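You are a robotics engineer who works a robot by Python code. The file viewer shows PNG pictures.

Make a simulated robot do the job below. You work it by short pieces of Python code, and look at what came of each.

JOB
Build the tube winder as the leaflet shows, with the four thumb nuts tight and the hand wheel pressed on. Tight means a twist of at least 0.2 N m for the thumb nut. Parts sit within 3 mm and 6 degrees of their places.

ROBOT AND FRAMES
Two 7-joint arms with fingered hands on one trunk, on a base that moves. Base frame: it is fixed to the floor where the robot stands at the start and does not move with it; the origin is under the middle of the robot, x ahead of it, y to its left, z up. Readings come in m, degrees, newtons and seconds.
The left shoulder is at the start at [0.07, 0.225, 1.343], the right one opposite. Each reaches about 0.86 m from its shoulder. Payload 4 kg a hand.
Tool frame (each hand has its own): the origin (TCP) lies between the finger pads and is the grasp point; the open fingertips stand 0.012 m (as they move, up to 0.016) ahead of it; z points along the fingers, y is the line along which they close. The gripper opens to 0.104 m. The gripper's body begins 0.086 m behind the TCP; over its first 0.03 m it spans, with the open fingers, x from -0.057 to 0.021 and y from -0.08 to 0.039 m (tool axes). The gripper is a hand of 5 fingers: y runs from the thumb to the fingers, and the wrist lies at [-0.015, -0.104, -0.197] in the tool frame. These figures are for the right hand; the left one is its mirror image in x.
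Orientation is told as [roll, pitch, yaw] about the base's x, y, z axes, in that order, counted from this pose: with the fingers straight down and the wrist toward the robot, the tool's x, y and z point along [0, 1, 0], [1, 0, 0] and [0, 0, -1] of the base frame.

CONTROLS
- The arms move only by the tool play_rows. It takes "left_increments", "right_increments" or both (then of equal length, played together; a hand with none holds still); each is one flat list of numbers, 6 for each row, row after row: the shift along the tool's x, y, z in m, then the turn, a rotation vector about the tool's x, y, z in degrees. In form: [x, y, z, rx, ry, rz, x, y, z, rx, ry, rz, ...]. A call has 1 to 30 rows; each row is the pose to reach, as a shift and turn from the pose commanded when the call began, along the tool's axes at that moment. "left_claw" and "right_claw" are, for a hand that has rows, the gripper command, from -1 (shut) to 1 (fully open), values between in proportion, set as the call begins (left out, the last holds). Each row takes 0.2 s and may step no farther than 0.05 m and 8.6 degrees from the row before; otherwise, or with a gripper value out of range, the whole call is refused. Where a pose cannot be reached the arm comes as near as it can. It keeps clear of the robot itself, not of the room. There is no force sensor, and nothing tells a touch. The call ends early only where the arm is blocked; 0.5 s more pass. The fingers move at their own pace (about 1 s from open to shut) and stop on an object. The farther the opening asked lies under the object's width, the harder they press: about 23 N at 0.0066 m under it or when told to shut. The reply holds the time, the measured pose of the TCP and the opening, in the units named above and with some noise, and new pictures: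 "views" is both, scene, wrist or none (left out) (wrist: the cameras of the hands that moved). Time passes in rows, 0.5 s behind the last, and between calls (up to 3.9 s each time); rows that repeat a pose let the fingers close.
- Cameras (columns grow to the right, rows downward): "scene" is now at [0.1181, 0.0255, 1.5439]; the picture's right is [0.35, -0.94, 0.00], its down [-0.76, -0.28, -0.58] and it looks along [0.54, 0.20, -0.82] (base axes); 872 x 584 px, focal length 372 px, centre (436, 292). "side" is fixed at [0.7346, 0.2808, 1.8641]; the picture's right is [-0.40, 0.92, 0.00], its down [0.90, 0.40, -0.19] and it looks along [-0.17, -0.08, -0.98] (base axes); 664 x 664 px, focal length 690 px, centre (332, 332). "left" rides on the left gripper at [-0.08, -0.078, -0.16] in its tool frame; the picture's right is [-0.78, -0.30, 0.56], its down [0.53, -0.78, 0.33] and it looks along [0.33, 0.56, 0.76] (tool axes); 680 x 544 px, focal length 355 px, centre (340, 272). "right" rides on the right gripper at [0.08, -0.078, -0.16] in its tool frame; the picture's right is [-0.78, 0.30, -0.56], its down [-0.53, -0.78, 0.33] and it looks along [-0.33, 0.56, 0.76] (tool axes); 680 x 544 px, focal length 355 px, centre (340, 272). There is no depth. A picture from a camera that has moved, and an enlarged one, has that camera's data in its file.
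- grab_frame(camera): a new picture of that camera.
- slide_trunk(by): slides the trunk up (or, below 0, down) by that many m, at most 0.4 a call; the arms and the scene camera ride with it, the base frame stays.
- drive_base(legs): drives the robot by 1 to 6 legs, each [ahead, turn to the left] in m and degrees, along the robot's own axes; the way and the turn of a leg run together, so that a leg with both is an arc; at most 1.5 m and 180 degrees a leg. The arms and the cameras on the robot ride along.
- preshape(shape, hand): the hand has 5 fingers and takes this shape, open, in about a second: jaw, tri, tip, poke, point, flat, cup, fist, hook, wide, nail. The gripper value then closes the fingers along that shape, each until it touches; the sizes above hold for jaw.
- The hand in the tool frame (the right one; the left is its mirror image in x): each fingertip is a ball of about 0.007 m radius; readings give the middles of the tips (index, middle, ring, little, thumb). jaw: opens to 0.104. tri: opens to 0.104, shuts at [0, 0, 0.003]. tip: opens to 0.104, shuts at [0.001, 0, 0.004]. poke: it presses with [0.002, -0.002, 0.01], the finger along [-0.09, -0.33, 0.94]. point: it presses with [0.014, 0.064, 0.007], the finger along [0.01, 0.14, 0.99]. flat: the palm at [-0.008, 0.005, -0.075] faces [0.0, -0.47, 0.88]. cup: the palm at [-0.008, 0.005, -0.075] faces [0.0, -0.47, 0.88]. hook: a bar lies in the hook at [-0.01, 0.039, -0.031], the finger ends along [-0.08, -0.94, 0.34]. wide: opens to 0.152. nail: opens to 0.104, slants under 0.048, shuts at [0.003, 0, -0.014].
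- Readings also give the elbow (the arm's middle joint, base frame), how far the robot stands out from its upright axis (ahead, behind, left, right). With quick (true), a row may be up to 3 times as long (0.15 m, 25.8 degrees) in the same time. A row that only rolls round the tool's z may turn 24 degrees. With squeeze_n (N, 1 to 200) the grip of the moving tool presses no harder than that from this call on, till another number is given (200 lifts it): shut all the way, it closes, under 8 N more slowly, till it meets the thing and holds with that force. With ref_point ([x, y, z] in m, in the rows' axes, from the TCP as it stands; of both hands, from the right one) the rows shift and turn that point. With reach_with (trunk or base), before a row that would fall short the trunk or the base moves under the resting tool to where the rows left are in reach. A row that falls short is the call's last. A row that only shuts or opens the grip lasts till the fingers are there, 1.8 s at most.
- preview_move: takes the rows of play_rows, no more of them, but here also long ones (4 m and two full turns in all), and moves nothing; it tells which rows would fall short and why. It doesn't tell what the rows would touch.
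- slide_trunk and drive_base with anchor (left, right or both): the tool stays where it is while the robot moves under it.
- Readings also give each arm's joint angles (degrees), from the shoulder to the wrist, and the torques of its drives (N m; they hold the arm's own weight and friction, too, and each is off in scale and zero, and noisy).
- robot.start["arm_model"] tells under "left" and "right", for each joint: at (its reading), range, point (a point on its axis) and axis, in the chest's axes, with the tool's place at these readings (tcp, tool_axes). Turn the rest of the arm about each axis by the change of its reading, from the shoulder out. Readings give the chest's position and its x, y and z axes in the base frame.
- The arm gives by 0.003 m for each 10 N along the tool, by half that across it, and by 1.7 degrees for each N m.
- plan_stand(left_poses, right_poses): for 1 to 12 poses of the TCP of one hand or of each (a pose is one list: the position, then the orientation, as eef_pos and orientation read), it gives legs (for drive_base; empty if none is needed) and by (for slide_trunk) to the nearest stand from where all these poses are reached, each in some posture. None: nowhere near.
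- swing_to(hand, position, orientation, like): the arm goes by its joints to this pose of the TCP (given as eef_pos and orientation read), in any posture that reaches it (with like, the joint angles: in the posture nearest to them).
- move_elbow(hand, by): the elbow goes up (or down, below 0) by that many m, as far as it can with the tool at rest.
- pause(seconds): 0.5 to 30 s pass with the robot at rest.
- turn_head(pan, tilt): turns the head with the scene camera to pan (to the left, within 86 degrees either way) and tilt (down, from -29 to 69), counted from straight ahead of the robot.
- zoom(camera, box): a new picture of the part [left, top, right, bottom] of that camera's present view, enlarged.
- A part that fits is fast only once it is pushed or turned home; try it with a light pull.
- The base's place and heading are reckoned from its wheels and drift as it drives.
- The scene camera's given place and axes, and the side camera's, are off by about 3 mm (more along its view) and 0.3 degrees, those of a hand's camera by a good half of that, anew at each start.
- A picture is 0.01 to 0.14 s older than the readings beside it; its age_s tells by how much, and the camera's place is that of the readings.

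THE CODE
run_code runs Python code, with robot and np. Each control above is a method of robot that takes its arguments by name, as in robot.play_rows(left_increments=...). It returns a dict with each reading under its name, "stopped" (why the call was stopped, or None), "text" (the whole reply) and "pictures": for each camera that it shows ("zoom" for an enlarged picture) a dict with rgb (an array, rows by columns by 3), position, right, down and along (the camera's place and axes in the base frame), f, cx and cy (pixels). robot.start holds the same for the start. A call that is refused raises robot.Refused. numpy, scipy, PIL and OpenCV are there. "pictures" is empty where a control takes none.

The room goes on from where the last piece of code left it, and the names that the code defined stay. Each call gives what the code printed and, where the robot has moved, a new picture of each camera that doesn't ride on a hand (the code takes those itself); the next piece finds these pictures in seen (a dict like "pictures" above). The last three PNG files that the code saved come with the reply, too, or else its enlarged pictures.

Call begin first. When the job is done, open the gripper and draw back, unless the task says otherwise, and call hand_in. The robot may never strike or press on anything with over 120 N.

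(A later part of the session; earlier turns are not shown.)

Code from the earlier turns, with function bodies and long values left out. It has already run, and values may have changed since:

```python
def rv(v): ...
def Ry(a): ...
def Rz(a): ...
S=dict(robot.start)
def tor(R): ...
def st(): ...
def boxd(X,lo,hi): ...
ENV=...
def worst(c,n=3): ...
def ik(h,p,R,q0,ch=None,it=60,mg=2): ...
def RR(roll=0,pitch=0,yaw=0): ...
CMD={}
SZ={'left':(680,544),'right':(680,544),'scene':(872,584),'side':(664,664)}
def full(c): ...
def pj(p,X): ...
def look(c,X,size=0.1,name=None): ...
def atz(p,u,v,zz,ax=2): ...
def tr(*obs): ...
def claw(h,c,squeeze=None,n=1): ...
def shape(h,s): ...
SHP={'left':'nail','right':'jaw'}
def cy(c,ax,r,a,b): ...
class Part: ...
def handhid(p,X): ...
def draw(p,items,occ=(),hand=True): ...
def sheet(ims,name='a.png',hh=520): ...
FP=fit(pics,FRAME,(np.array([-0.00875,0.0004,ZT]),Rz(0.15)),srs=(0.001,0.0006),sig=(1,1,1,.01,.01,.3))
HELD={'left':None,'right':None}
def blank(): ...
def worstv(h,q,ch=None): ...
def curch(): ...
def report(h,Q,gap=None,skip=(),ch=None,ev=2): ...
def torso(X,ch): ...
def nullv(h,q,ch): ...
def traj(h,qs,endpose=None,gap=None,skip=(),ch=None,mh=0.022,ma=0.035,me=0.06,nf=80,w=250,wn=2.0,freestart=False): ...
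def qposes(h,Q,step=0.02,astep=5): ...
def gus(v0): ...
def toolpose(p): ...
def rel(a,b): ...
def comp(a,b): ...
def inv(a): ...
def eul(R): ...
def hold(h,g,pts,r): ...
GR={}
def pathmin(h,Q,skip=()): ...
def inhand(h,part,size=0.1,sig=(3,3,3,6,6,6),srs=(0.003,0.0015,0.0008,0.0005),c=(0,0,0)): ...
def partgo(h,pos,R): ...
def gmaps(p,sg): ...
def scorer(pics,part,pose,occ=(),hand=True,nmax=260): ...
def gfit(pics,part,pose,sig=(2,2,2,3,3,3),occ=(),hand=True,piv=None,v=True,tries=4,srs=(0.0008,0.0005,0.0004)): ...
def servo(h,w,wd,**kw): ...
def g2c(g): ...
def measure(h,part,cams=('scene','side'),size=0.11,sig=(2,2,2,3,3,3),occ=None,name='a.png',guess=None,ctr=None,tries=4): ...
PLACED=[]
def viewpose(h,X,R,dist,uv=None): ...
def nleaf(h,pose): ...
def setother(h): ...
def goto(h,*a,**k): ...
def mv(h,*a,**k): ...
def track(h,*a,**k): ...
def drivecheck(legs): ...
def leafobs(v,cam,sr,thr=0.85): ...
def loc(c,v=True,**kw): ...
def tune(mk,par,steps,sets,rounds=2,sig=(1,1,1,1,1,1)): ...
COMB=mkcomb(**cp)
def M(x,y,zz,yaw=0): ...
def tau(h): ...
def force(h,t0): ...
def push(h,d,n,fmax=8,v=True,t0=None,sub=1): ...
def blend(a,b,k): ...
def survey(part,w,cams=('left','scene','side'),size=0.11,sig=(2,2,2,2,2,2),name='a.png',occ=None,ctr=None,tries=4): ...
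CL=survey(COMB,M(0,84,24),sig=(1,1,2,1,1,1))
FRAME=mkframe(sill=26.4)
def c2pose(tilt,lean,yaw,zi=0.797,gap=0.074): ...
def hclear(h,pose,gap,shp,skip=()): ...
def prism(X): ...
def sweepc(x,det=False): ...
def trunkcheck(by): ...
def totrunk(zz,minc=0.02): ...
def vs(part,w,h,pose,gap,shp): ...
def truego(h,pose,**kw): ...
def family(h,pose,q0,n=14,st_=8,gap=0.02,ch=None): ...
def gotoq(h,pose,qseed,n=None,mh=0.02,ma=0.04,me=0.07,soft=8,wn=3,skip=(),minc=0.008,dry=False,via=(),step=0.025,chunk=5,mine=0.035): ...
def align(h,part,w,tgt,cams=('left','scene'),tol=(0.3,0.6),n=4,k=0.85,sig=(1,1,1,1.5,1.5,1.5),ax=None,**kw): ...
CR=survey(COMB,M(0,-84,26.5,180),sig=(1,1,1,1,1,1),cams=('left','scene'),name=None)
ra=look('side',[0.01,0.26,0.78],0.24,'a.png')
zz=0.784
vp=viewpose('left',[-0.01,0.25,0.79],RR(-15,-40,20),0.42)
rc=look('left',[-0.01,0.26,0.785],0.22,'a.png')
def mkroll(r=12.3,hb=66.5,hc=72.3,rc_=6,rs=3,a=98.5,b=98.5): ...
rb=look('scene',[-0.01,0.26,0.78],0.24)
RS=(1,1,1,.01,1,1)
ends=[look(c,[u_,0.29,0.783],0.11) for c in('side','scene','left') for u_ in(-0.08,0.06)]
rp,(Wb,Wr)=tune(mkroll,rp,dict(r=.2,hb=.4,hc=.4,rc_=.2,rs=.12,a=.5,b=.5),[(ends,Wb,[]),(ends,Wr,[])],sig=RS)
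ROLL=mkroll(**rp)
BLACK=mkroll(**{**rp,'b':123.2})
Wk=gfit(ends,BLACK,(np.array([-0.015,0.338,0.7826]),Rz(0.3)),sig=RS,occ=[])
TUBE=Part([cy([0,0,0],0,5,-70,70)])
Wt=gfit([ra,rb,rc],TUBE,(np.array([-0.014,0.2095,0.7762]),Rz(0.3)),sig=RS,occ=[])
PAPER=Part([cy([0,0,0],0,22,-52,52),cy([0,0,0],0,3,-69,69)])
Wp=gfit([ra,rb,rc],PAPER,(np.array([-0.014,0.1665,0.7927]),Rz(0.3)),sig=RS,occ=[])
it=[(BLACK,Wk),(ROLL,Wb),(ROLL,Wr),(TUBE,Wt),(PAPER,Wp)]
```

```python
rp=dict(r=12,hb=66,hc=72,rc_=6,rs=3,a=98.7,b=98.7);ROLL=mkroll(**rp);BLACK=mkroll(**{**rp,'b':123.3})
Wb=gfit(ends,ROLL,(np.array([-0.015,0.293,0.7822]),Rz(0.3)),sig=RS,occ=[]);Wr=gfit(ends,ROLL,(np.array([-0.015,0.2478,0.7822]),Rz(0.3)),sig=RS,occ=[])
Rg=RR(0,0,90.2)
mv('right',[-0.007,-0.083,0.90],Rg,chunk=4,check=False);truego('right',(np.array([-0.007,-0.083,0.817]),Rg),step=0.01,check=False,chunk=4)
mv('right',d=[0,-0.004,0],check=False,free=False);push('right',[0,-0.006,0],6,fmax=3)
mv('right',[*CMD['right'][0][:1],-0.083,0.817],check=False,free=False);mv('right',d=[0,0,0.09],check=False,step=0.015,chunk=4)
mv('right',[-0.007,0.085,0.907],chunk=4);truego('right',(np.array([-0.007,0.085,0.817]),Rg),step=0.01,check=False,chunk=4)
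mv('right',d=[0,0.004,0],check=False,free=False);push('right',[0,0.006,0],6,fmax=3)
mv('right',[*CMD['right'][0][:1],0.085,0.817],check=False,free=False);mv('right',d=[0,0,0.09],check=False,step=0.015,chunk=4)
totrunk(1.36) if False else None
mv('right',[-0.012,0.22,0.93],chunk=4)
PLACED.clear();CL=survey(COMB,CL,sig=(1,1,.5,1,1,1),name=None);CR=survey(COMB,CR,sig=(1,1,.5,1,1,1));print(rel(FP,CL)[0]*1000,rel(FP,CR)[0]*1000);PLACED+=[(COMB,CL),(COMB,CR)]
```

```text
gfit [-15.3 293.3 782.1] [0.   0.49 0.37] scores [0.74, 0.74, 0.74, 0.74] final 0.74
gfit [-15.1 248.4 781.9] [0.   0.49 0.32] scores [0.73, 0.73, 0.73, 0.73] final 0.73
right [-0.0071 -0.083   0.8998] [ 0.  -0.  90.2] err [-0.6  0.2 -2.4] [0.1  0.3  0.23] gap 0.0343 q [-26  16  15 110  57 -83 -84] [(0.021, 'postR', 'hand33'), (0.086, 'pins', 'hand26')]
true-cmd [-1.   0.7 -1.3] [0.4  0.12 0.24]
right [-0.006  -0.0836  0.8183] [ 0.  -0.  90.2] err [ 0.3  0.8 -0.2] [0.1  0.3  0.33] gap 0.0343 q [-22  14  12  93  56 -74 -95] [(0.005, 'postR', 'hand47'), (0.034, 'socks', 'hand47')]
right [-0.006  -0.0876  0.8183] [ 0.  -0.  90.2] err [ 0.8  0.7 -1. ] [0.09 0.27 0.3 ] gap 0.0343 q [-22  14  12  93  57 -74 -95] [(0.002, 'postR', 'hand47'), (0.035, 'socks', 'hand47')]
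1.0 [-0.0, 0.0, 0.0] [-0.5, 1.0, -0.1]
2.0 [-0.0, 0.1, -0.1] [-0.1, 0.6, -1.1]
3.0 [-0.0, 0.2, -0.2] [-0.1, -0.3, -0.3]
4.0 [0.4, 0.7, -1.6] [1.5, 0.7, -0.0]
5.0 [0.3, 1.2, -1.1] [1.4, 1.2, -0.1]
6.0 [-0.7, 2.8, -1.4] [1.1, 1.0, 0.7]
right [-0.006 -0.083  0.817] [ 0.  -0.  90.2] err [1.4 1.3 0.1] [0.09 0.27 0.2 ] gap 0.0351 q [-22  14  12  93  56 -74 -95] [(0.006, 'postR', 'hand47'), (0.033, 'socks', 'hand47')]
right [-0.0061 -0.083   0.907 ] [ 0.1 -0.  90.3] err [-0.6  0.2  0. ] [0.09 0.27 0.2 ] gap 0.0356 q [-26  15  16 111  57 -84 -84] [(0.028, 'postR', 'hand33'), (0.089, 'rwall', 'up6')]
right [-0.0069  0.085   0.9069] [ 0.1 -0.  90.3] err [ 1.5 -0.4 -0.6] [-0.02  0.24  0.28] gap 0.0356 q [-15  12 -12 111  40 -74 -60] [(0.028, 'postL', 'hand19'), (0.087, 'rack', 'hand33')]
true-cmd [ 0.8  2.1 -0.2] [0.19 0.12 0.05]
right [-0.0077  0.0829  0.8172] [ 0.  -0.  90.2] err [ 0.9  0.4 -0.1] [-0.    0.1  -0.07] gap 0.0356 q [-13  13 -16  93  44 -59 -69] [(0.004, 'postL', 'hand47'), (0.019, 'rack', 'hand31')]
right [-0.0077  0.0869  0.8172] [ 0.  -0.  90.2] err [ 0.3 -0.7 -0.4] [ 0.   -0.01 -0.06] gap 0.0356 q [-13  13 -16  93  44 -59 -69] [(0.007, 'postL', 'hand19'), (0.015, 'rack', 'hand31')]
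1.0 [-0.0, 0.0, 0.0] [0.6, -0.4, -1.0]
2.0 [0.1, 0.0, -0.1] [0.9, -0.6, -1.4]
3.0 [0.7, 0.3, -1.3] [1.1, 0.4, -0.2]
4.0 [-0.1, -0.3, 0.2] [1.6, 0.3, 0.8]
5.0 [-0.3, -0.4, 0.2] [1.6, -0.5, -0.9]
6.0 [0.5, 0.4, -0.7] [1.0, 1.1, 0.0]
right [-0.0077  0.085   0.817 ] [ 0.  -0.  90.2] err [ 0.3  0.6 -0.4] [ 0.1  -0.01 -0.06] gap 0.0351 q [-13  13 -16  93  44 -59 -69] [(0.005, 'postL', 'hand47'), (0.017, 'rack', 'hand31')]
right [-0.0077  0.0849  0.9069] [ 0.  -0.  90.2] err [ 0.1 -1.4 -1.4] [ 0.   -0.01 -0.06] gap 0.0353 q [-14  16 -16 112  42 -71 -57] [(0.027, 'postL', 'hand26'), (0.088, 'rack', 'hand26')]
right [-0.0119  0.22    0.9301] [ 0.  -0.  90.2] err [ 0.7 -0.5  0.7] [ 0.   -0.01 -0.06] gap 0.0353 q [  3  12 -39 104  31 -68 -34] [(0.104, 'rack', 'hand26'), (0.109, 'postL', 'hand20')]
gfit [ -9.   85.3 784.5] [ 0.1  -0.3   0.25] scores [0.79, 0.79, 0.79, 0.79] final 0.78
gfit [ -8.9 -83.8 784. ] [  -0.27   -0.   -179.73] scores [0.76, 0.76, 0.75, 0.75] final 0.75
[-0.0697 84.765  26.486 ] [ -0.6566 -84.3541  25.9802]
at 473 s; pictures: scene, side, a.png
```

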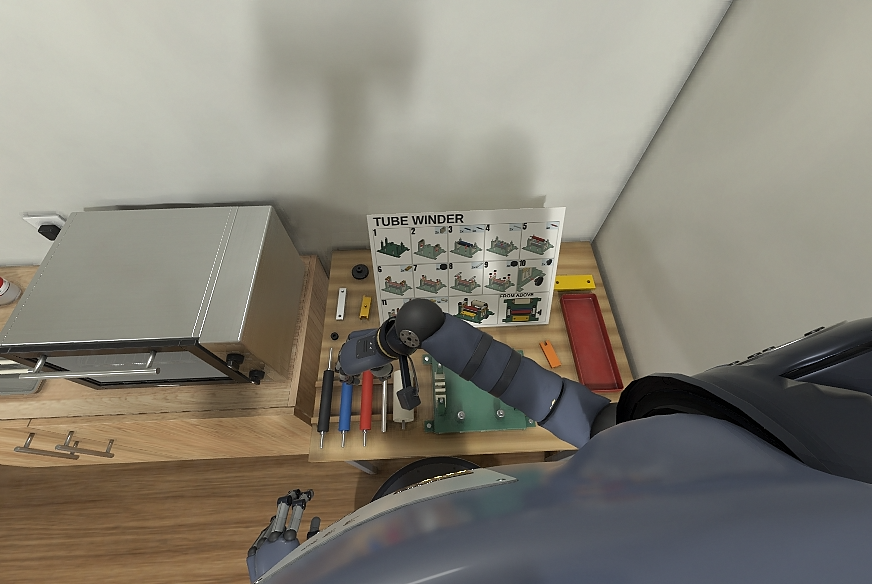

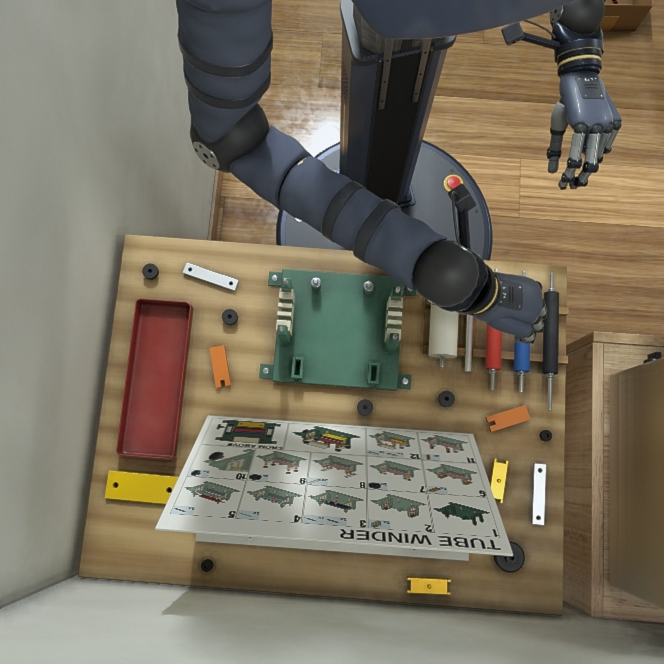

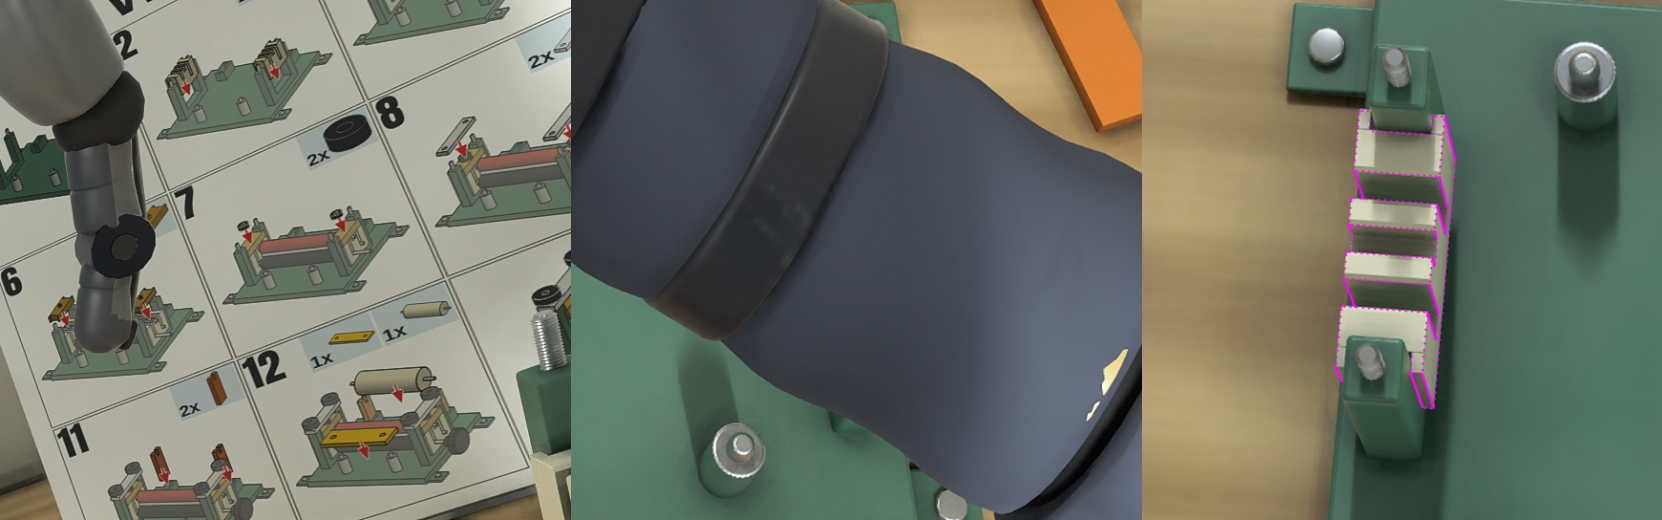

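```python
ENV.pop('rack');ENV['rails']=lambda X:np.minimum(boxd(X,[-0.064,0.14,0.7],[-0.048,0.368,0.78]),boxd(X,[0.017,0.14,0.7],[0.034,0.368,0.78]))
def penv(part,w):return lambda X:part.sdf((X-w[0])@w[1])
for k,(pt_,w_) in dict(blue=(ROLL,Wb),red=(ROLL,Wr),tube=(TUBE,Wt),paper=(PAPER,Wp)).items():ENV[k]=penv(pt_,w_)
shape('right','tri');claw('right',g2c(0.031))
Rg=RR(0,0,90.3);gp=Wk[0]+[0.002,0,0.003];print(worst(hclear('right',(gp,Rg),0.031,'tri',('other',)),3))
mv('right',gp+[0,0,0.07],Rg,chunk=4);truego('right',(gp+[0,0,0.03],Rg),step=0.01)
wk=survey(BLACK,Wk,cams=('right',),sig=(1,2,.3,.01,.1,.3),size=0.16,name=None);tp=toolpose(survey.pics[0]);print('hand rel roller',(tp[0]-wk[0])*1000)
mv('right',d=wk[0]+[0.002,0,0.03]-tp[0],free=False);push('right',[0,0,-0.027],6,fmax=4,v=False)
print(claw('right',-1,squeeze=15,n=3),S['right_fingertips'])
GR['right']=rel((gp,Rg),Wk);mv('right',d=[0,0,0.03],step=0.005,free=False,check=False)
sheet([full('right'),look('left',Wk[0]+[0,0,0.03],0.2)])
```

```text
[(0.0001, 'blue', 20), (0.0145, 'rails', 33), (0.0164, 'table', 26)]
right [-0.0132  0.3384  0.8553] [ 0.   0.  90.3] err [ 1.9  1.3 -1. ] [-0.    0.   -0.17] gap 0.0308 q [ 17  -2 -52  71  29 -50 -30] [(0.048, 'oven', 'hand29'), (0.054, 'blue', 'hand19')]
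true-cmd [ 1.5  1.3 -2.3] [-0.   -0.07 -0.23]
right [-0.0147  0.337   0.8175] [ 0.   0.  90.3] err [ 1.6 -0.  -1. ] [-0.   -0.   -0.17] gap 0.0308 q [ 20  -2 -58  62  34 -41 -30] [(0.018, 'blue', 'hand19'), (0.032, 'rails', 'hand33')]
gfit [-15.5 337.9 782.2] [0.   0.27 0.21] scores [0.63, 0.63, 0.63, 0.63] final 0.63
hand rel roller [ 0.7356  1.054  34.9374]
right [-0.0134  0.3359  0.8126] [ 0.   0.  90.3] err [0.2 2.1 1.3] [-0.   -0.   -0.15] gap 0.0308 q [ 21  -1 -60  61  36 -40 -29] [(0.015, 'blue', 'hand19'), (0.029, 'rails', 'hand33')]
0.0211 [[0.0092, 0.0184, 0.0044], [-0.009, 0.0179, 0.0035], [-0.0255, -0.0062, -0.0649], [-0.0373, -0.0062, -0.0702], [-0.0002, -0.0148, 0.0023]]
right [-0.0134  0.3359  0.8156] [ 0.   0.  90.3] err [1.5 0.5 1.1] [-0.   -0.   -0.15] gap 0.0211 q [ 25   1 -68  62  38 -37 -23] [(0.023, 'blue', 'hand19'), (0.033, 'rails', 'hand33')]
at 488 s; pictures: scene, side, a.png
```

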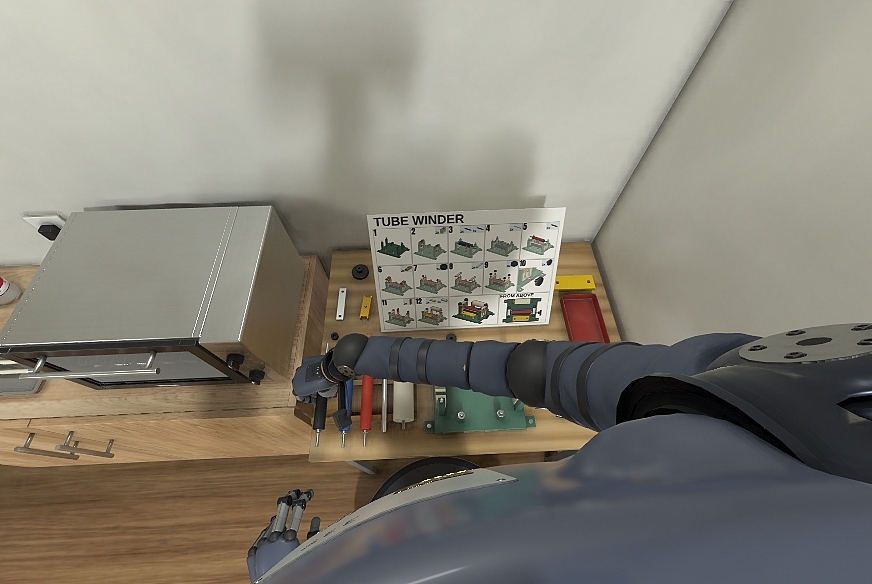

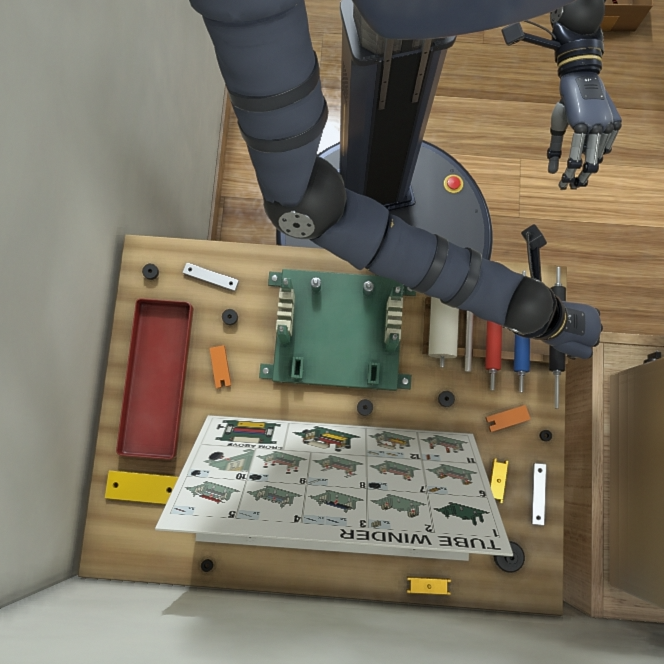

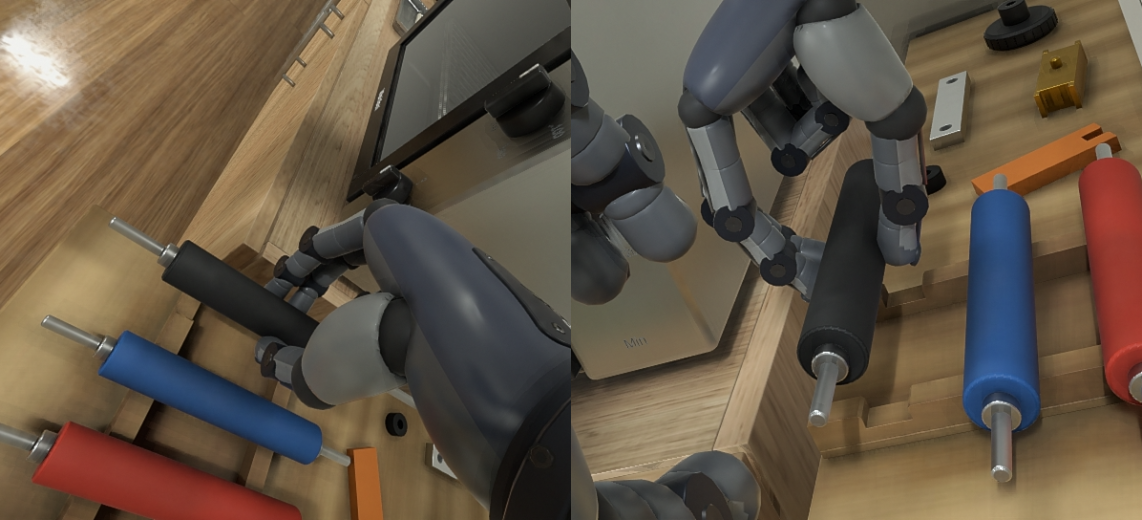

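```python
def holdroll(h,g,a=98.7,b=98.7,r=12):
    xs=np.r_[np.linspace(-58,58,7),-np.linspace(72,a-3,4),np.linspace(72,b-3,5)];GR[h]=g;HELD[h]=(g[0]+np.c_[xs,0*xs,0*xs]*1e-3@g[1].T,np.r_[np.full(7,r+1),np.full(9,5)]*1e-3)
holdroll('right',GR['right'],b=123.3)
mv('right',d=[0,-0.02,0.08],step=0.015,free=False,chunk=4)
def slot(x,zz):return M(x-0.36,0.2,zz,-90.2)
tp=partgo('right',*slot(-13.6,135));print(tor(tp[1]));goto('right',tp,mh=0.018)
vp=viewpose('left',[-0.009,0.03,0.83],RR(-15,-40,-10),0.38);goto('left',vp)
def measroll(h,part,guess=None,cams=('left','scene','side'),xe=80,sig=(2,2,2,.01,2,2),name='a.png'):
    occ=[(FRAME,FP)]+PLACED
    for c in(h,)+tuple(cams):loc(c,v=False)
    tp=toolpose(full(h));w=guess or comp(tp,GR[h]);pics=[]
    for c in(h,)+tuple(cams):
        g=full(c)
        for s in(-1,1):
            X=w[0]+w[1]@[s*xe*1e-3,0,0];u,v=pj(g,X)
            if 0<u<SZ[c][0] and 0<v<SZ[c][1] and not handhid(g,X[None])[0]:pics.append(look(c,X,0.1))
    # sig is given in the part's axes
    a=np.abs(w[1]);s3=a@np.array(sig[3:]);w=gfit(pics,part,w,sig=(*sig[:3],*s3),occ=occ,piv=(0,0,0));GR[h]=rel(tp,w);measroll.pics=pics
    if name:sheet([draw(p,[(part,w)],occ=occ) for p in pics],name,hh=300 if len(pics)>4 else 400)
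    return w
def ends_(w):return [(rel(FP,(w[0]+w[1]@[s*0.084,0,0],w[1]))[0]*1000).round(1) for s in(-1,0,1)]
w=measroll('right',BLACK,sig=(3,3,3,.01,3,3));print(ends_(w))
```

```text
right [-0.0134  0.3159  0.8956] [ 0.   0.  90.3] err [2.  0.4 1. ] [-0.   -0.   -0.15] gap 0.0211 q [ 24   9 -65  84  34 -52 -14] [(0.072, 'oven', 'hand29'), (0.086, 'other', 'held')]
[-0.2786 -0.0021  0.0126]
plan right n 18 cost 86 ik 0.0 [(0.014, 'postL', 'held'), (0.014, 'postR', 'held')] qend [-33  19 -26 121 -30 -62  59]
plan left n 8 cost 34 ik 0.0 [(0.092, 'other', 'hand22'), (0.111, 'postL', 'hand26')] qend [-39  25 -35 106   9  17  -1]
gfit [-20.2   0.9 892.9] [  0.14   0.03 -90.53] scores [0.64, 0.63, 0.63, 0.63] final 0.64
[array([-10.5,  84.4, 134.9]), array([-11.6,   0.4, 134.9]), array([-12.7, -83.6, 134.9])]
at 499 s; pictures: scene, side, a.png
```

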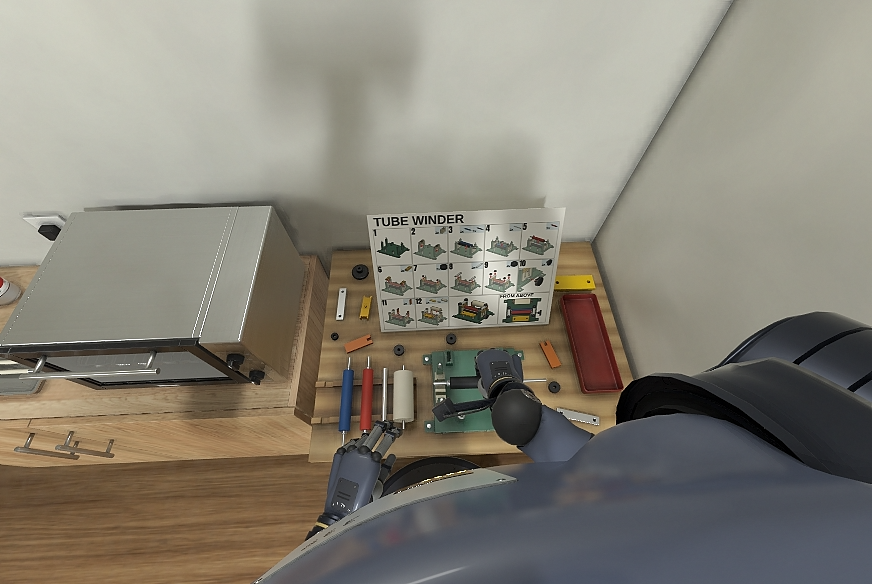

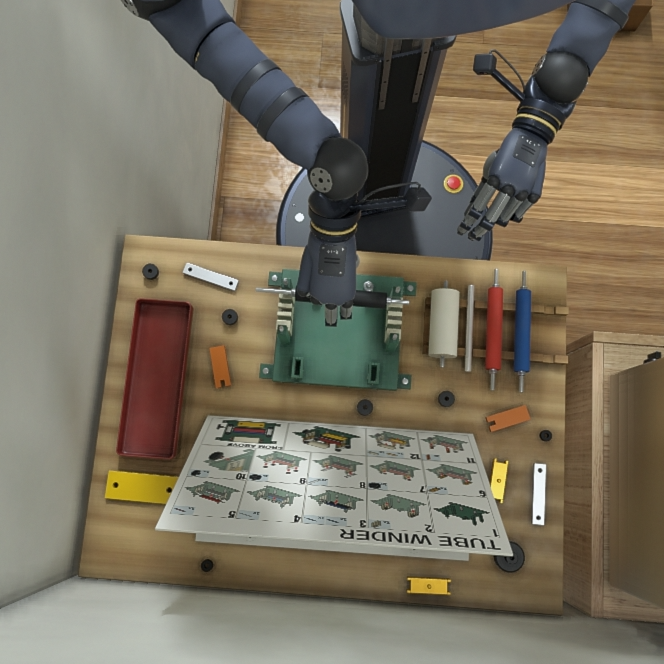

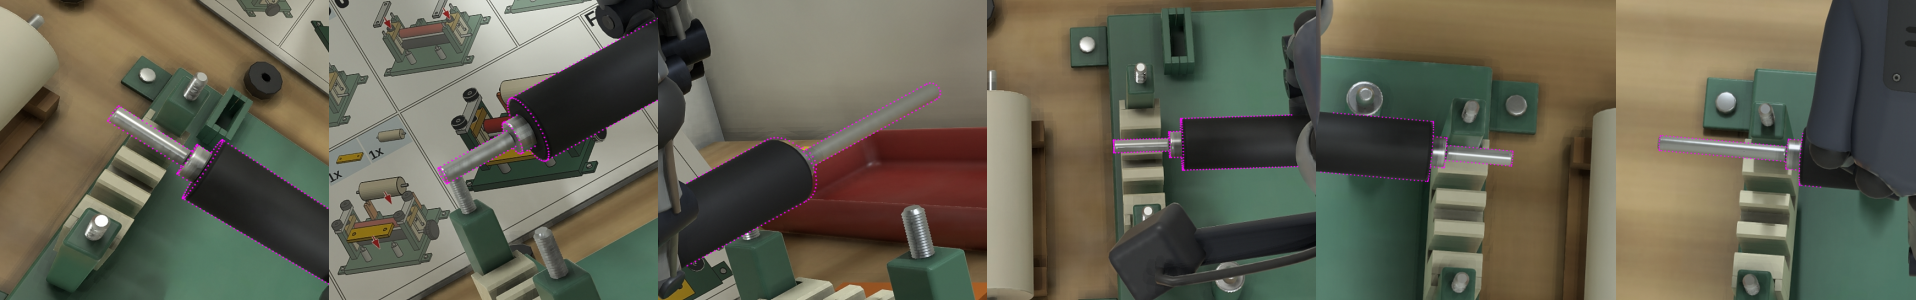

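```python
def noroll(w,tgt):
    a=w[1][:,0];b=tgt[1][:,0];k=np.cross(a,b);return tgt[0],rv(np.degrees(k))@w[1]
tg=slot(-13.6,81.5);servo('right',w,noroll(w,tg),step=0.008);w=measroll('right',BLACK,guess=noroll(w,tg),name=None);print(ends_(w),ends_(tg))
g=blend(w,noroll(w,tg),0.8);servo('right',w,g);w=measroll('right',BLACK,guess=g,sig=(1,1,1,.01,1,1));print(ends_(w))
if np.abs(np.array(ends_(w))-ends_(tg))[:,:2].max()<0.75:
    ok=push('right',[0,0,-0.016],8,fmax=6) and push('right',[0,0,-0.021],7,fmax=7,v=False) and push('right',[0,0,-0.005],5,fmax=3.5)
    w=measroll('right',BLACK,guess=noroll(w,slot(-13.6,41.4)),sig=(1,1,3,.01,1,1));print(ends_(w))
```

```text
right [-0.0248 -0.0014  0.8426] [-0.3 -0.   0.5] err [-1.   0.7  0.4] [-0.18 -0.08 -0.22] gap 0.0207 q [-31  18 -27 110 -34 -55  64] [(-0.014, 'postR', 'held'), (-0.01, 'postL', 'held')]
gfit [-24.1   1.  840.2] [  0.14   0.04 -90.  ] scores [0.66, 0.66, 0.66, 0.66] final 0.66
[array([-15.1,  84.5,  82.2]), array([-15.5,   0.5,  82.2]), array([-15.9, -83.5,  82.1])] [array([-13.7,  84.2,  81.5]), array([-14. ,   0.2,  81.5]), array([-14.3, -83.8,  81.5])]
right [-0.0236 -0.0017  0.8421] [-0.3 -0.   0.6] err [0.  0.8 1.1] [-0.16  0.02  0.15] gap 0.0207 q [-30  18 -27 110 -34 -54  64] [(-0.014, 'postR', 'held'), (-0.01, 'postL', 'held')]
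gfit [-22.5   1.  839.8] [  0.14  -0.01 -89.72] scores [0.64, 0.64, 0.64, 0.64] final 0.64
[array([-13.9,  84.5,  81.8]), array([-13.9,   0.5,  81.8]), array([-13.8, -83.5,  81.8])]
2.0 [-0.0, 0.0, 0.0] [-0.1, 0.1, 1.3]
4.0 [0.0, 1.1, -0.5] [-0.3, 0.5, -0.5]
6.0 [-0.2, 1.3, -0.6] [-0.4, -0.9, 0.0]
8.0 [0.5, 1.7, -1.4] [-0.7, -0.2, -0.8]
10.0 [0.3, 1.4, -0.5] [-0.1, -0.6, 0.1]
12.0 [0.2, 1.3, -0.5] [-0.0, -0.8, 0.8]
14.0 [0.3, 0.9, -0.6] [-0.4, -0.9, 1.8]
16.0 [0.0, 0.9, -0.4] [-0.9, -1.6, 0.3]
1.0 [-0.0, 0.0, 0.0] [0.5, -0.7, 0.5]
2.0 [-0.6, -0.2, 0.1] [0.7, -1.0, 0.9]
3.0 [-0.9, -0.5, 0.3] [0.7, -1.0, 1.5]
4.0 [1.6, 0.8, 0.3] [0.0, -1.3, 2.3]
5.0 [-0.2, 0.0, 1.6] [-0.1, -1.2, 3.0]
gfit [-22.4  -0.1 799.5] [  0.14   0.17 -89.45] scores [0.6, 0.6, 0.6, 0.6] final 0.6
[array([-14.3,  83.4,  41.7]), array([-13.8,  -0.6,  41.4]), array([-13.4, -84.6,  41.2])]
at 512 s; pictures: scene, side, a.png
```

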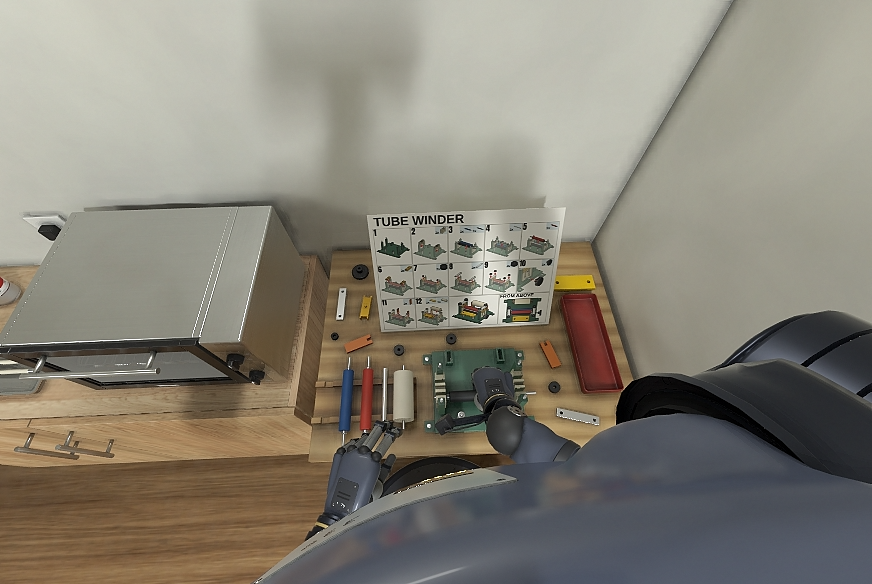

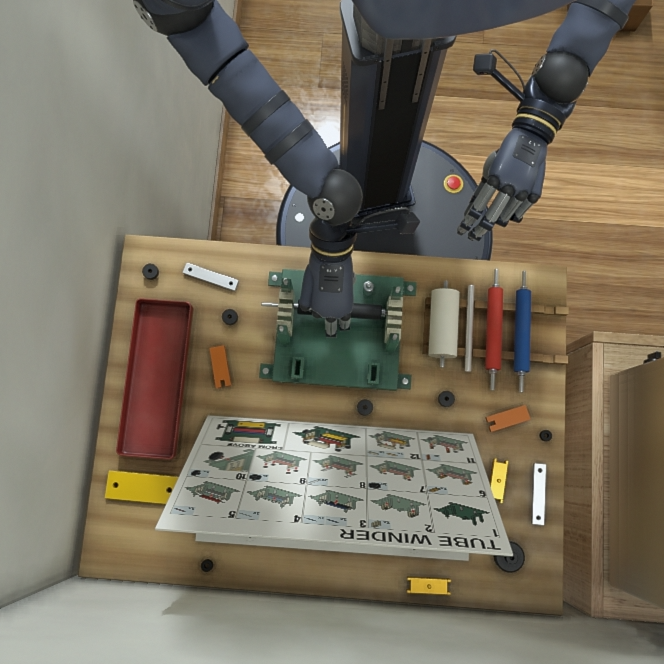

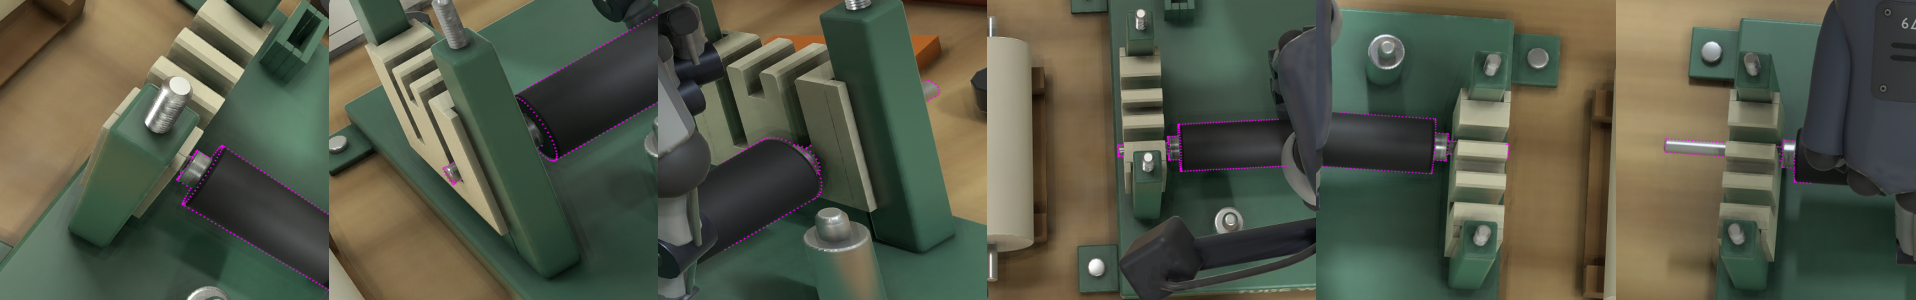

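```python
WK=w;claw('right',g2c(0.032),n=2);HELD['right']=None;PLACED.append((BLACK,WK))
mv('right',d=[0,0,0.11],step=0.015,free=False,check=False,chunk=4);ENV['black']=penv(BLACK,WK)
VRACK=viewpose('left',[-0.01,0.25,0.79],RR(-15,-40,20),0.42);VFRAME=viewpose('left',[-0.009,0.03,0.83],RR(-15,-40,-10),0.38)
goto('left',VRACK)
def pickroll(part,W_,key,gap=0.031,dz=0.003,du=0.0,sq=15,Rg=RR(0,0,90.3)):
    gp=W_[0]+[du,0,dz];f=ENV.pop(key);print(worst(hclear('right',(gp,Rg),gap,SHP['right'],('other',)),3));ENV[key]=f
    goto('right',(gp+[0,0,0.07],Rg));ENV.pop(key);truego('right',(gp+[0,0,0.03],Rg),step=0.01,v=False)
    wk=survey(part,W_,cams=('right',),sig=(1,2,.3,.01,.1,.3),size=0.16,name=None);tp=toolpose(survey.pics[0]);print('hand rel',(tp[0]-wk[0])*1000)
    mv('right',d=wk[0]+[du,0,dz+0.027]-tp[0],free=False,v=False);push('right',[0,0,-0.027],6,fmax=4,v=False)
    print(claw('right',-1,squeeze=sq,n=3),S['right_fingertips'])
    GR['right']=rel((gp,Rg),W_);mv('right',d=[0,0,0.03],step=0.005,free=False,check=False,v=False)
pickroll(ROLL,Wb,'blue');holdroll('right',GR['right'])
mv('right',d=[0,-0.01,0.08],step=0.015,free=False,chunk=4)
for pit in(30,35,40,45):
    t=slot(13.6,41.4);tp=partgo('right',t[0],Ry(pit)@t[1]);q,e=ik('right',*tp,[-10,20,-25,100,-30,-90,64]);print(pit,tor(tp[1]).round(),q.round(),e,worst(hclear('right',tp,0.021,'tri',('other',)),3),worst(hclear('right',tp,0.03,'tri',('other',)),1))
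```

```text
right [-0.0236 -0.0017  0.9101] [-0.3 -0.   0.6] err [-0.2  0.2  0.6] [-0.16  0.02  0.15] gap 0.0336 q [-33  21 -26 124 -30 -64  58] [(0.064, 'rwall', 'up6'), (0.066, 'postR', 'hand33')]
plan left n 8 cost 34 ik 0.0 [(0.105, 'other', 'hand22'), (0.114, 'postL', 'hand26')] qend [-58  16 -14 100  18  39  -4]
[(0.0001, 'red', 20), (0.0161, 'table', 26), (0.0164, 'rails', 33)]
plan right n 19 cost 126 ik 0.0 [(0.054, 'blue', 'hand26'), (0.054, 'red', 'hand19')] qend [ 24  11 -69  80  36 -44 -15]
true-cmd [-1.1  0.5  0.8] [-0.18 -0.09  0.12]
gfit [-14.6 292.3 781.9] [0.   0.45 0.31] scores [0.68, 0.68, 0.68, 0.68] final 0.66
hand rel [-0.0177  1.4847 31.6752]
0.0206 [[0.0091, 0.0181, 0.0032], [-0.0074, 0.0182, 0.0038], [-0.0255, -0.0065, -0.0635], [-0.0358, -0.0076, -0.0684], [0.0002, -0.0148, 0.0022]]
right [-0.0142  0.2813  0.8956] [ 0.   0.  90.3] err [-1.2  0.4  1. ] [-0.18 -0.   -0.16] gap 0.0207 q [ 24  15 -67  91  35 -51 -12] [(0.09, 'other', 'held'), (0.092, 'red', 'held')]
30 [-1. 30. -0.] [ -9.  19. -24.  95.   9. -73.  44.] 1.0255043149192134e-06 [(-0.0042, 'black', 19), (0.0128, 'plate', 26), (0.0242, 'postR', 45)] [(-0.0054, 'black', 19)]
35 [-1. 35. -0.] [ -7.  18. -22.  92.  13. -77.  40.] 4.501263052670897e-06 [(-0.0028, 'black', 19), (0.0115, 'plate', 31), (0.0224, 'socks', 43)] [(-0.0035, 'black', 19)]
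40 [-1. 40. -0.] [ -4.  17. -21.  88.  16. -81.  37.] 1.0989641392869829e-07 [(-0.0013, 'black', 19), (0.0088, 'plate', 31), (0.0183, 'socks', 43)] [(-0.0016, 'black', 19)]
45 [-1. 45. -0.] [ -1.  16. -19.  84.  19. -85.  34.] 4.055783915094303e-07 [(0.0002, 'black', 19), (0.0061, 'plate', 31), (0.0143, 'socks', 43)] [(0.0004, 'black', 19)]
at 537 s; pictures: scene, side, 1294_zoom.png, 1295_zoom.png, 1297_zoom.png
```

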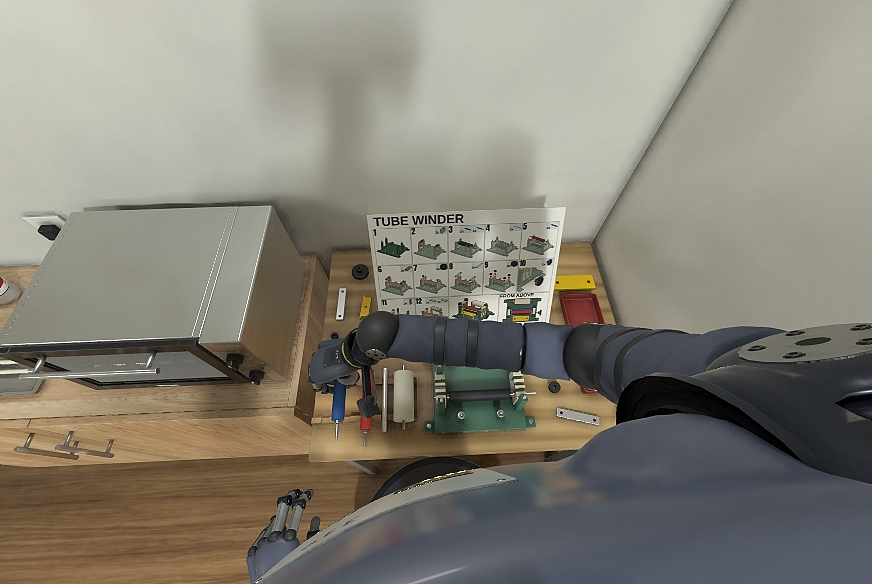

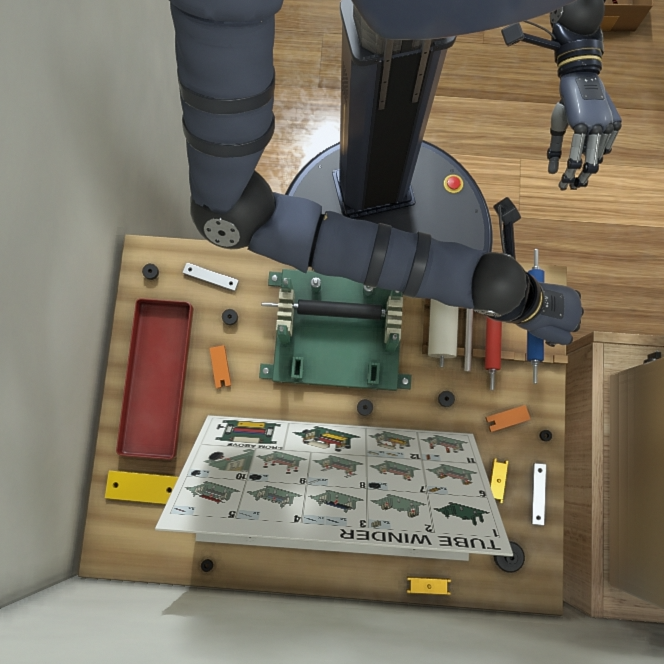

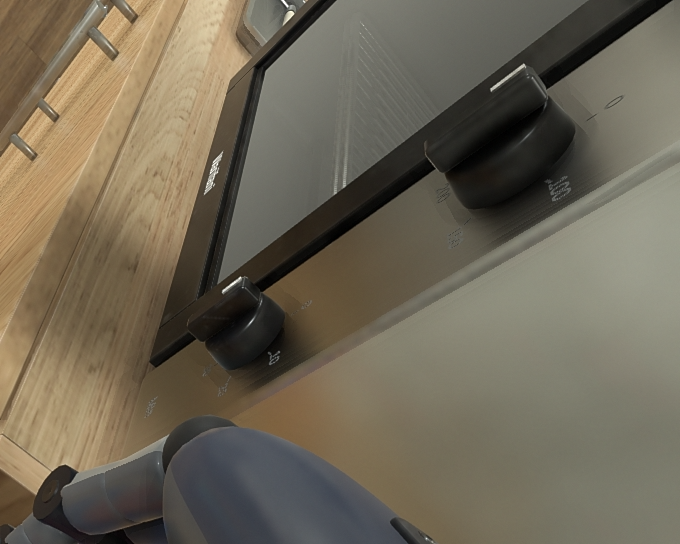

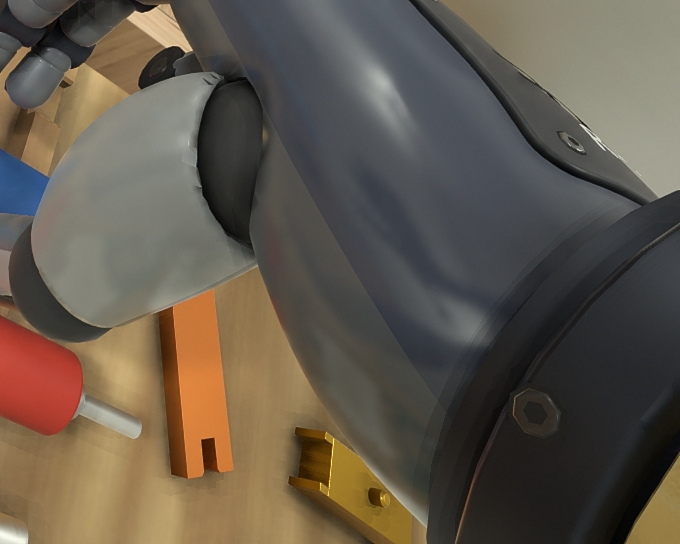

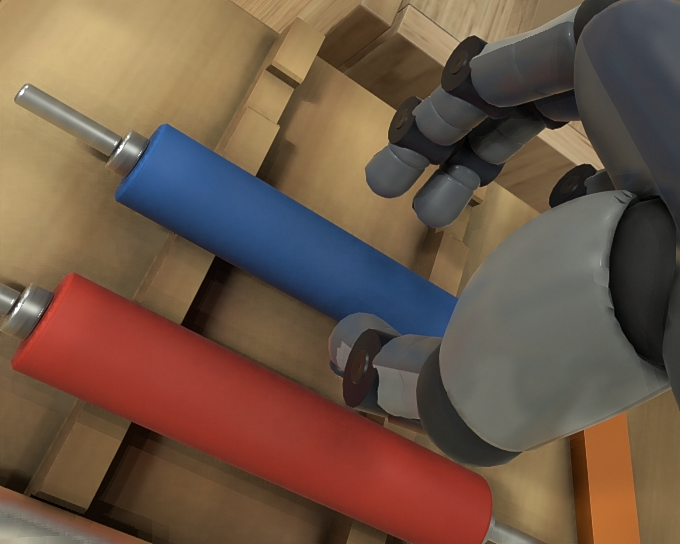

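```python
import inspect
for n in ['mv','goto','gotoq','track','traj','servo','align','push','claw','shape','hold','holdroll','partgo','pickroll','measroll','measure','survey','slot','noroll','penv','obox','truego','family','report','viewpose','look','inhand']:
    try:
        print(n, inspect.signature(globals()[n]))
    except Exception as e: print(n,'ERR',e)
print(list(ENV.keys()))
print(PLACED.__class__, len(PLACED))
st()
blank()
```

```text
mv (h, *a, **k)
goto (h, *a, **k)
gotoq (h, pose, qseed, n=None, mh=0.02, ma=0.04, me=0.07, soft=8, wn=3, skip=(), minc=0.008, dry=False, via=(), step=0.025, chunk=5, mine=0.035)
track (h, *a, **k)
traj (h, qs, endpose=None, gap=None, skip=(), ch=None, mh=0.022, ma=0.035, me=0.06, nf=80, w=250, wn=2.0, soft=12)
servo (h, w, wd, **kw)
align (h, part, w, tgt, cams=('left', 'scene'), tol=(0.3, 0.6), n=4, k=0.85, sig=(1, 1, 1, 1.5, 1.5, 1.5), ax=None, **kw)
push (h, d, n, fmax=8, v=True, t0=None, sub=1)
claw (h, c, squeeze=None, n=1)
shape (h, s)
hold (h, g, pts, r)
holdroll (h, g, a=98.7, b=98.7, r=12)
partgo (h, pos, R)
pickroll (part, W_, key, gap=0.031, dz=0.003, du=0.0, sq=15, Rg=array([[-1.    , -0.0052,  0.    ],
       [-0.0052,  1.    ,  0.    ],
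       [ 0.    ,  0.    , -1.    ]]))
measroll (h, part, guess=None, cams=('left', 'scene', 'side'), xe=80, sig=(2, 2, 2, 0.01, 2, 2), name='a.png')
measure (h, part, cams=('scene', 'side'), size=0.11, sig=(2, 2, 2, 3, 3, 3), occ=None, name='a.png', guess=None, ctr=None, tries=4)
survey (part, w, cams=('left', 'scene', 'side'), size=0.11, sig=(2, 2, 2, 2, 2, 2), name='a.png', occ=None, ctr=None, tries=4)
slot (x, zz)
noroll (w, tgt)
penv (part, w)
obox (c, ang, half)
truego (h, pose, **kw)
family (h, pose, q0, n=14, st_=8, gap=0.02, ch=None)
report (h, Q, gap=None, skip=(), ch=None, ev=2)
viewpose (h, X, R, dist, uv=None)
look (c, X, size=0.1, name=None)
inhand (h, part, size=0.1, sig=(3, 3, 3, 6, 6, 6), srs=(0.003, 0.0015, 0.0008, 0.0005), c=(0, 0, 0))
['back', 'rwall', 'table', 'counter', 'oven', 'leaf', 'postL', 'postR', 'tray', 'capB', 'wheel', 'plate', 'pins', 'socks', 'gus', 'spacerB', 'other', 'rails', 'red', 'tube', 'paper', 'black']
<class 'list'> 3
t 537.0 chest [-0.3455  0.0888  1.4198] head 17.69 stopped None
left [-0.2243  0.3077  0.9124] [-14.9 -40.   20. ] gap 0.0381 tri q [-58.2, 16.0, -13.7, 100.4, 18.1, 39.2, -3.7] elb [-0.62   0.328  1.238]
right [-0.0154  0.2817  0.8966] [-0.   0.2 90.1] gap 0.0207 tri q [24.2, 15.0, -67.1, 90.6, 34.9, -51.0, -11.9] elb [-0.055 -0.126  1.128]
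at 537 s; pictures: a.png
```

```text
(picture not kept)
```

```python
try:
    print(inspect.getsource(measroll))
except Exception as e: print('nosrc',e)
print(GR['right'])
t=slot(13.6,135); print(t)
tp=partgo('right',t[0],Ry(45)@t[1]); print(tp[0],eul(tp[1]))
try:
    goto('right',tp,dry=True)
except Exception as e: print('E',repr(e))
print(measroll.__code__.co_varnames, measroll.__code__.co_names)
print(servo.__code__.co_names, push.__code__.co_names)
full('scene'); 
```

```text
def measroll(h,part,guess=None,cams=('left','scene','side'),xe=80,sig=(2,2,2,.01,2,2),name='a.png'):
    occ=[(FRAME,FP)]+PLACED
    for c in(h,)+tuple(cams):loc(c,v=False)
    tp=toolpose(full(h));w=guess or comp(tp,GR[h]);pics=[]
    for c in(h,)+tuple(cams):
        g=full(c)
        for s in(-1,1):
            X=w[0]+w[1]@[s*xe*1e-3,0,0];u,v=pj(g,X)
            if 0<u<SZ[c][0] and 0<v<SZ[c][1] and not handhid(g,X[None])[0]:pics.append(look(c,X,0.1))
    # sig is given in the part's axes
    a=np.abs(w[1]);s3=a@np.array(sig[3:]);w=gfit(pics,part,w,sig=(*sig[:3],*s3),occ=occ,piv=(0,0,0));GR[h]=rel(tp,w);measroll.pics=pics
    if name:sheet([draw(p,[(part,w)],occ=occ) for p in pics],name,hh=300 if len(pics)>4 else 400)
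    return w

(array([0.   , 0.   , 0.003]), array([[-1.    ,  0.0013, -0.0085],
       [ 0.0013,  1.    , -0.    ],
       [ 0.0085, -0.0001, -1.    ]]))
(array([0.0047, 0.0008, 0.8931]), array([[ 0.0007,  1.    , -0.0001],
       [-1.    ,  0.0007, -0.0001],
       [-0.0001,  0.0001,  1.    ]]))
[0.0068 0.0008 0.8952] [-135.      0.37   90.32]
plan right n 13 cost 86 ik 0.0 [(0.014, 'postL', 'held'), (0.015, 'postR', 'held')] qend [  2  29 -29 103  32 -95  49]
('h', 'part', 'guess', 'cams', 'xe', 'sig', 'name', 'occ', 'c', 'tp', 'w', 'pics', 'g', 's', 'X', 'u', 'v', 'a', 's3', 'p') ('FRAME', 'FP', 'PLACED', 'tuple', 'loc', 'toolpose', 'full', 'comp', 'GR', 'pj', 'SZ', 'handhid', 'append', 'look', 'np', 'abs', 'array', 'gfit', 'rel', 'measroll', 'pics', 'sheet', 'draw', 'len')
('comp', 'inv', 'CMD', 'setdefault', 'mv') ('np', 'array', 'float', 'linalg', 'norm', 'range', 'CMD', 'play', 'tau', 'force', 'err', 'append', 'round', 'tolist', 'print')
at 537 s; pictures: none, as the robot has not moved
```

```python
t=slot(13.6,135)
tp=partgo('right',t[0],Ry(45)@t[1])
Q=gotoq('right',tp,[-1,16,-19,84,19,-85,34],dry=True)
print(VFRAME[0],eul(VFRAME[1]))
```

```text
planq right n 13 cost 54 ik 0.0 [(0.014, 'postL', 'held'), (0.015, 'postR', 'held')] qend [  -3   19  -17  103   22 -101   38] want [  -3   18  -17  103   21 -101   38]
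[-0.1333  0.174   0.933 ] [139.02  11.44  70.23]
at 537 s; pictures: none, as the robot has not moved
```

```python
gotoq('right',tp,[-1,16,-19,84,19,-85,34])
goto('left',VFRAME)
st()
w=measroll('right',ROLL)
tg=slot(13.6,135)
print((w[0]-tg[0])*1000, ends_(w,tg) if True else 0)
```

```text
planq right n 13 cost 54 ik 0.0 [(0.014, 'postL', 'held'), (0.015, 'postR', 'held')] qend [  -3   19  -17  103   22 -101   38] want [  -3   18  -17  103   21 -101   38]
plan left n 8 cost 35 ik 0.0 [(0.111, 'postL', 'hand26'), (0.121, 'paper', 'hand19')] qend [-39  25 -35 107   9  17  -1]
t 551.5 chest [-0.3446  0.0878  1.4199] head 17.69 stopped None
left [-0.1336  0.1733  0.9324] [-15.1 -40.2 -10. ] gap 0.0381 tri q [-38.8, 24.5, -34.6, 106.2, 8.5, 17.1, -1.2] elb [-0.554  0.391  1.173]
right [ 0.0063 -0.0007  0.8951] [-0.3 44.8  0. ] gap 0.021 tri q [-2.1, 21.3, -19.6, 103.1, 24.2, -99.4, 40.8] elb [-0.168 -0.21   1.108]
gfit [  4.7  -0.4 890.3] [-44.78   1.29 -90.69] scores [0.68, 0.68, 0.68, 0.68] final 0.68
Traceback (most recent call last):
  File "code99", line 6, in <module>
    print((w[0]-tg[0])*1000, ends_(w,tg) if True else 0)
                             ~~~~~^^^^^^
TypeError: ends_() takes 1 positional argument but 2 were given
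at 552 s; pictures: scene, side, a.png
```

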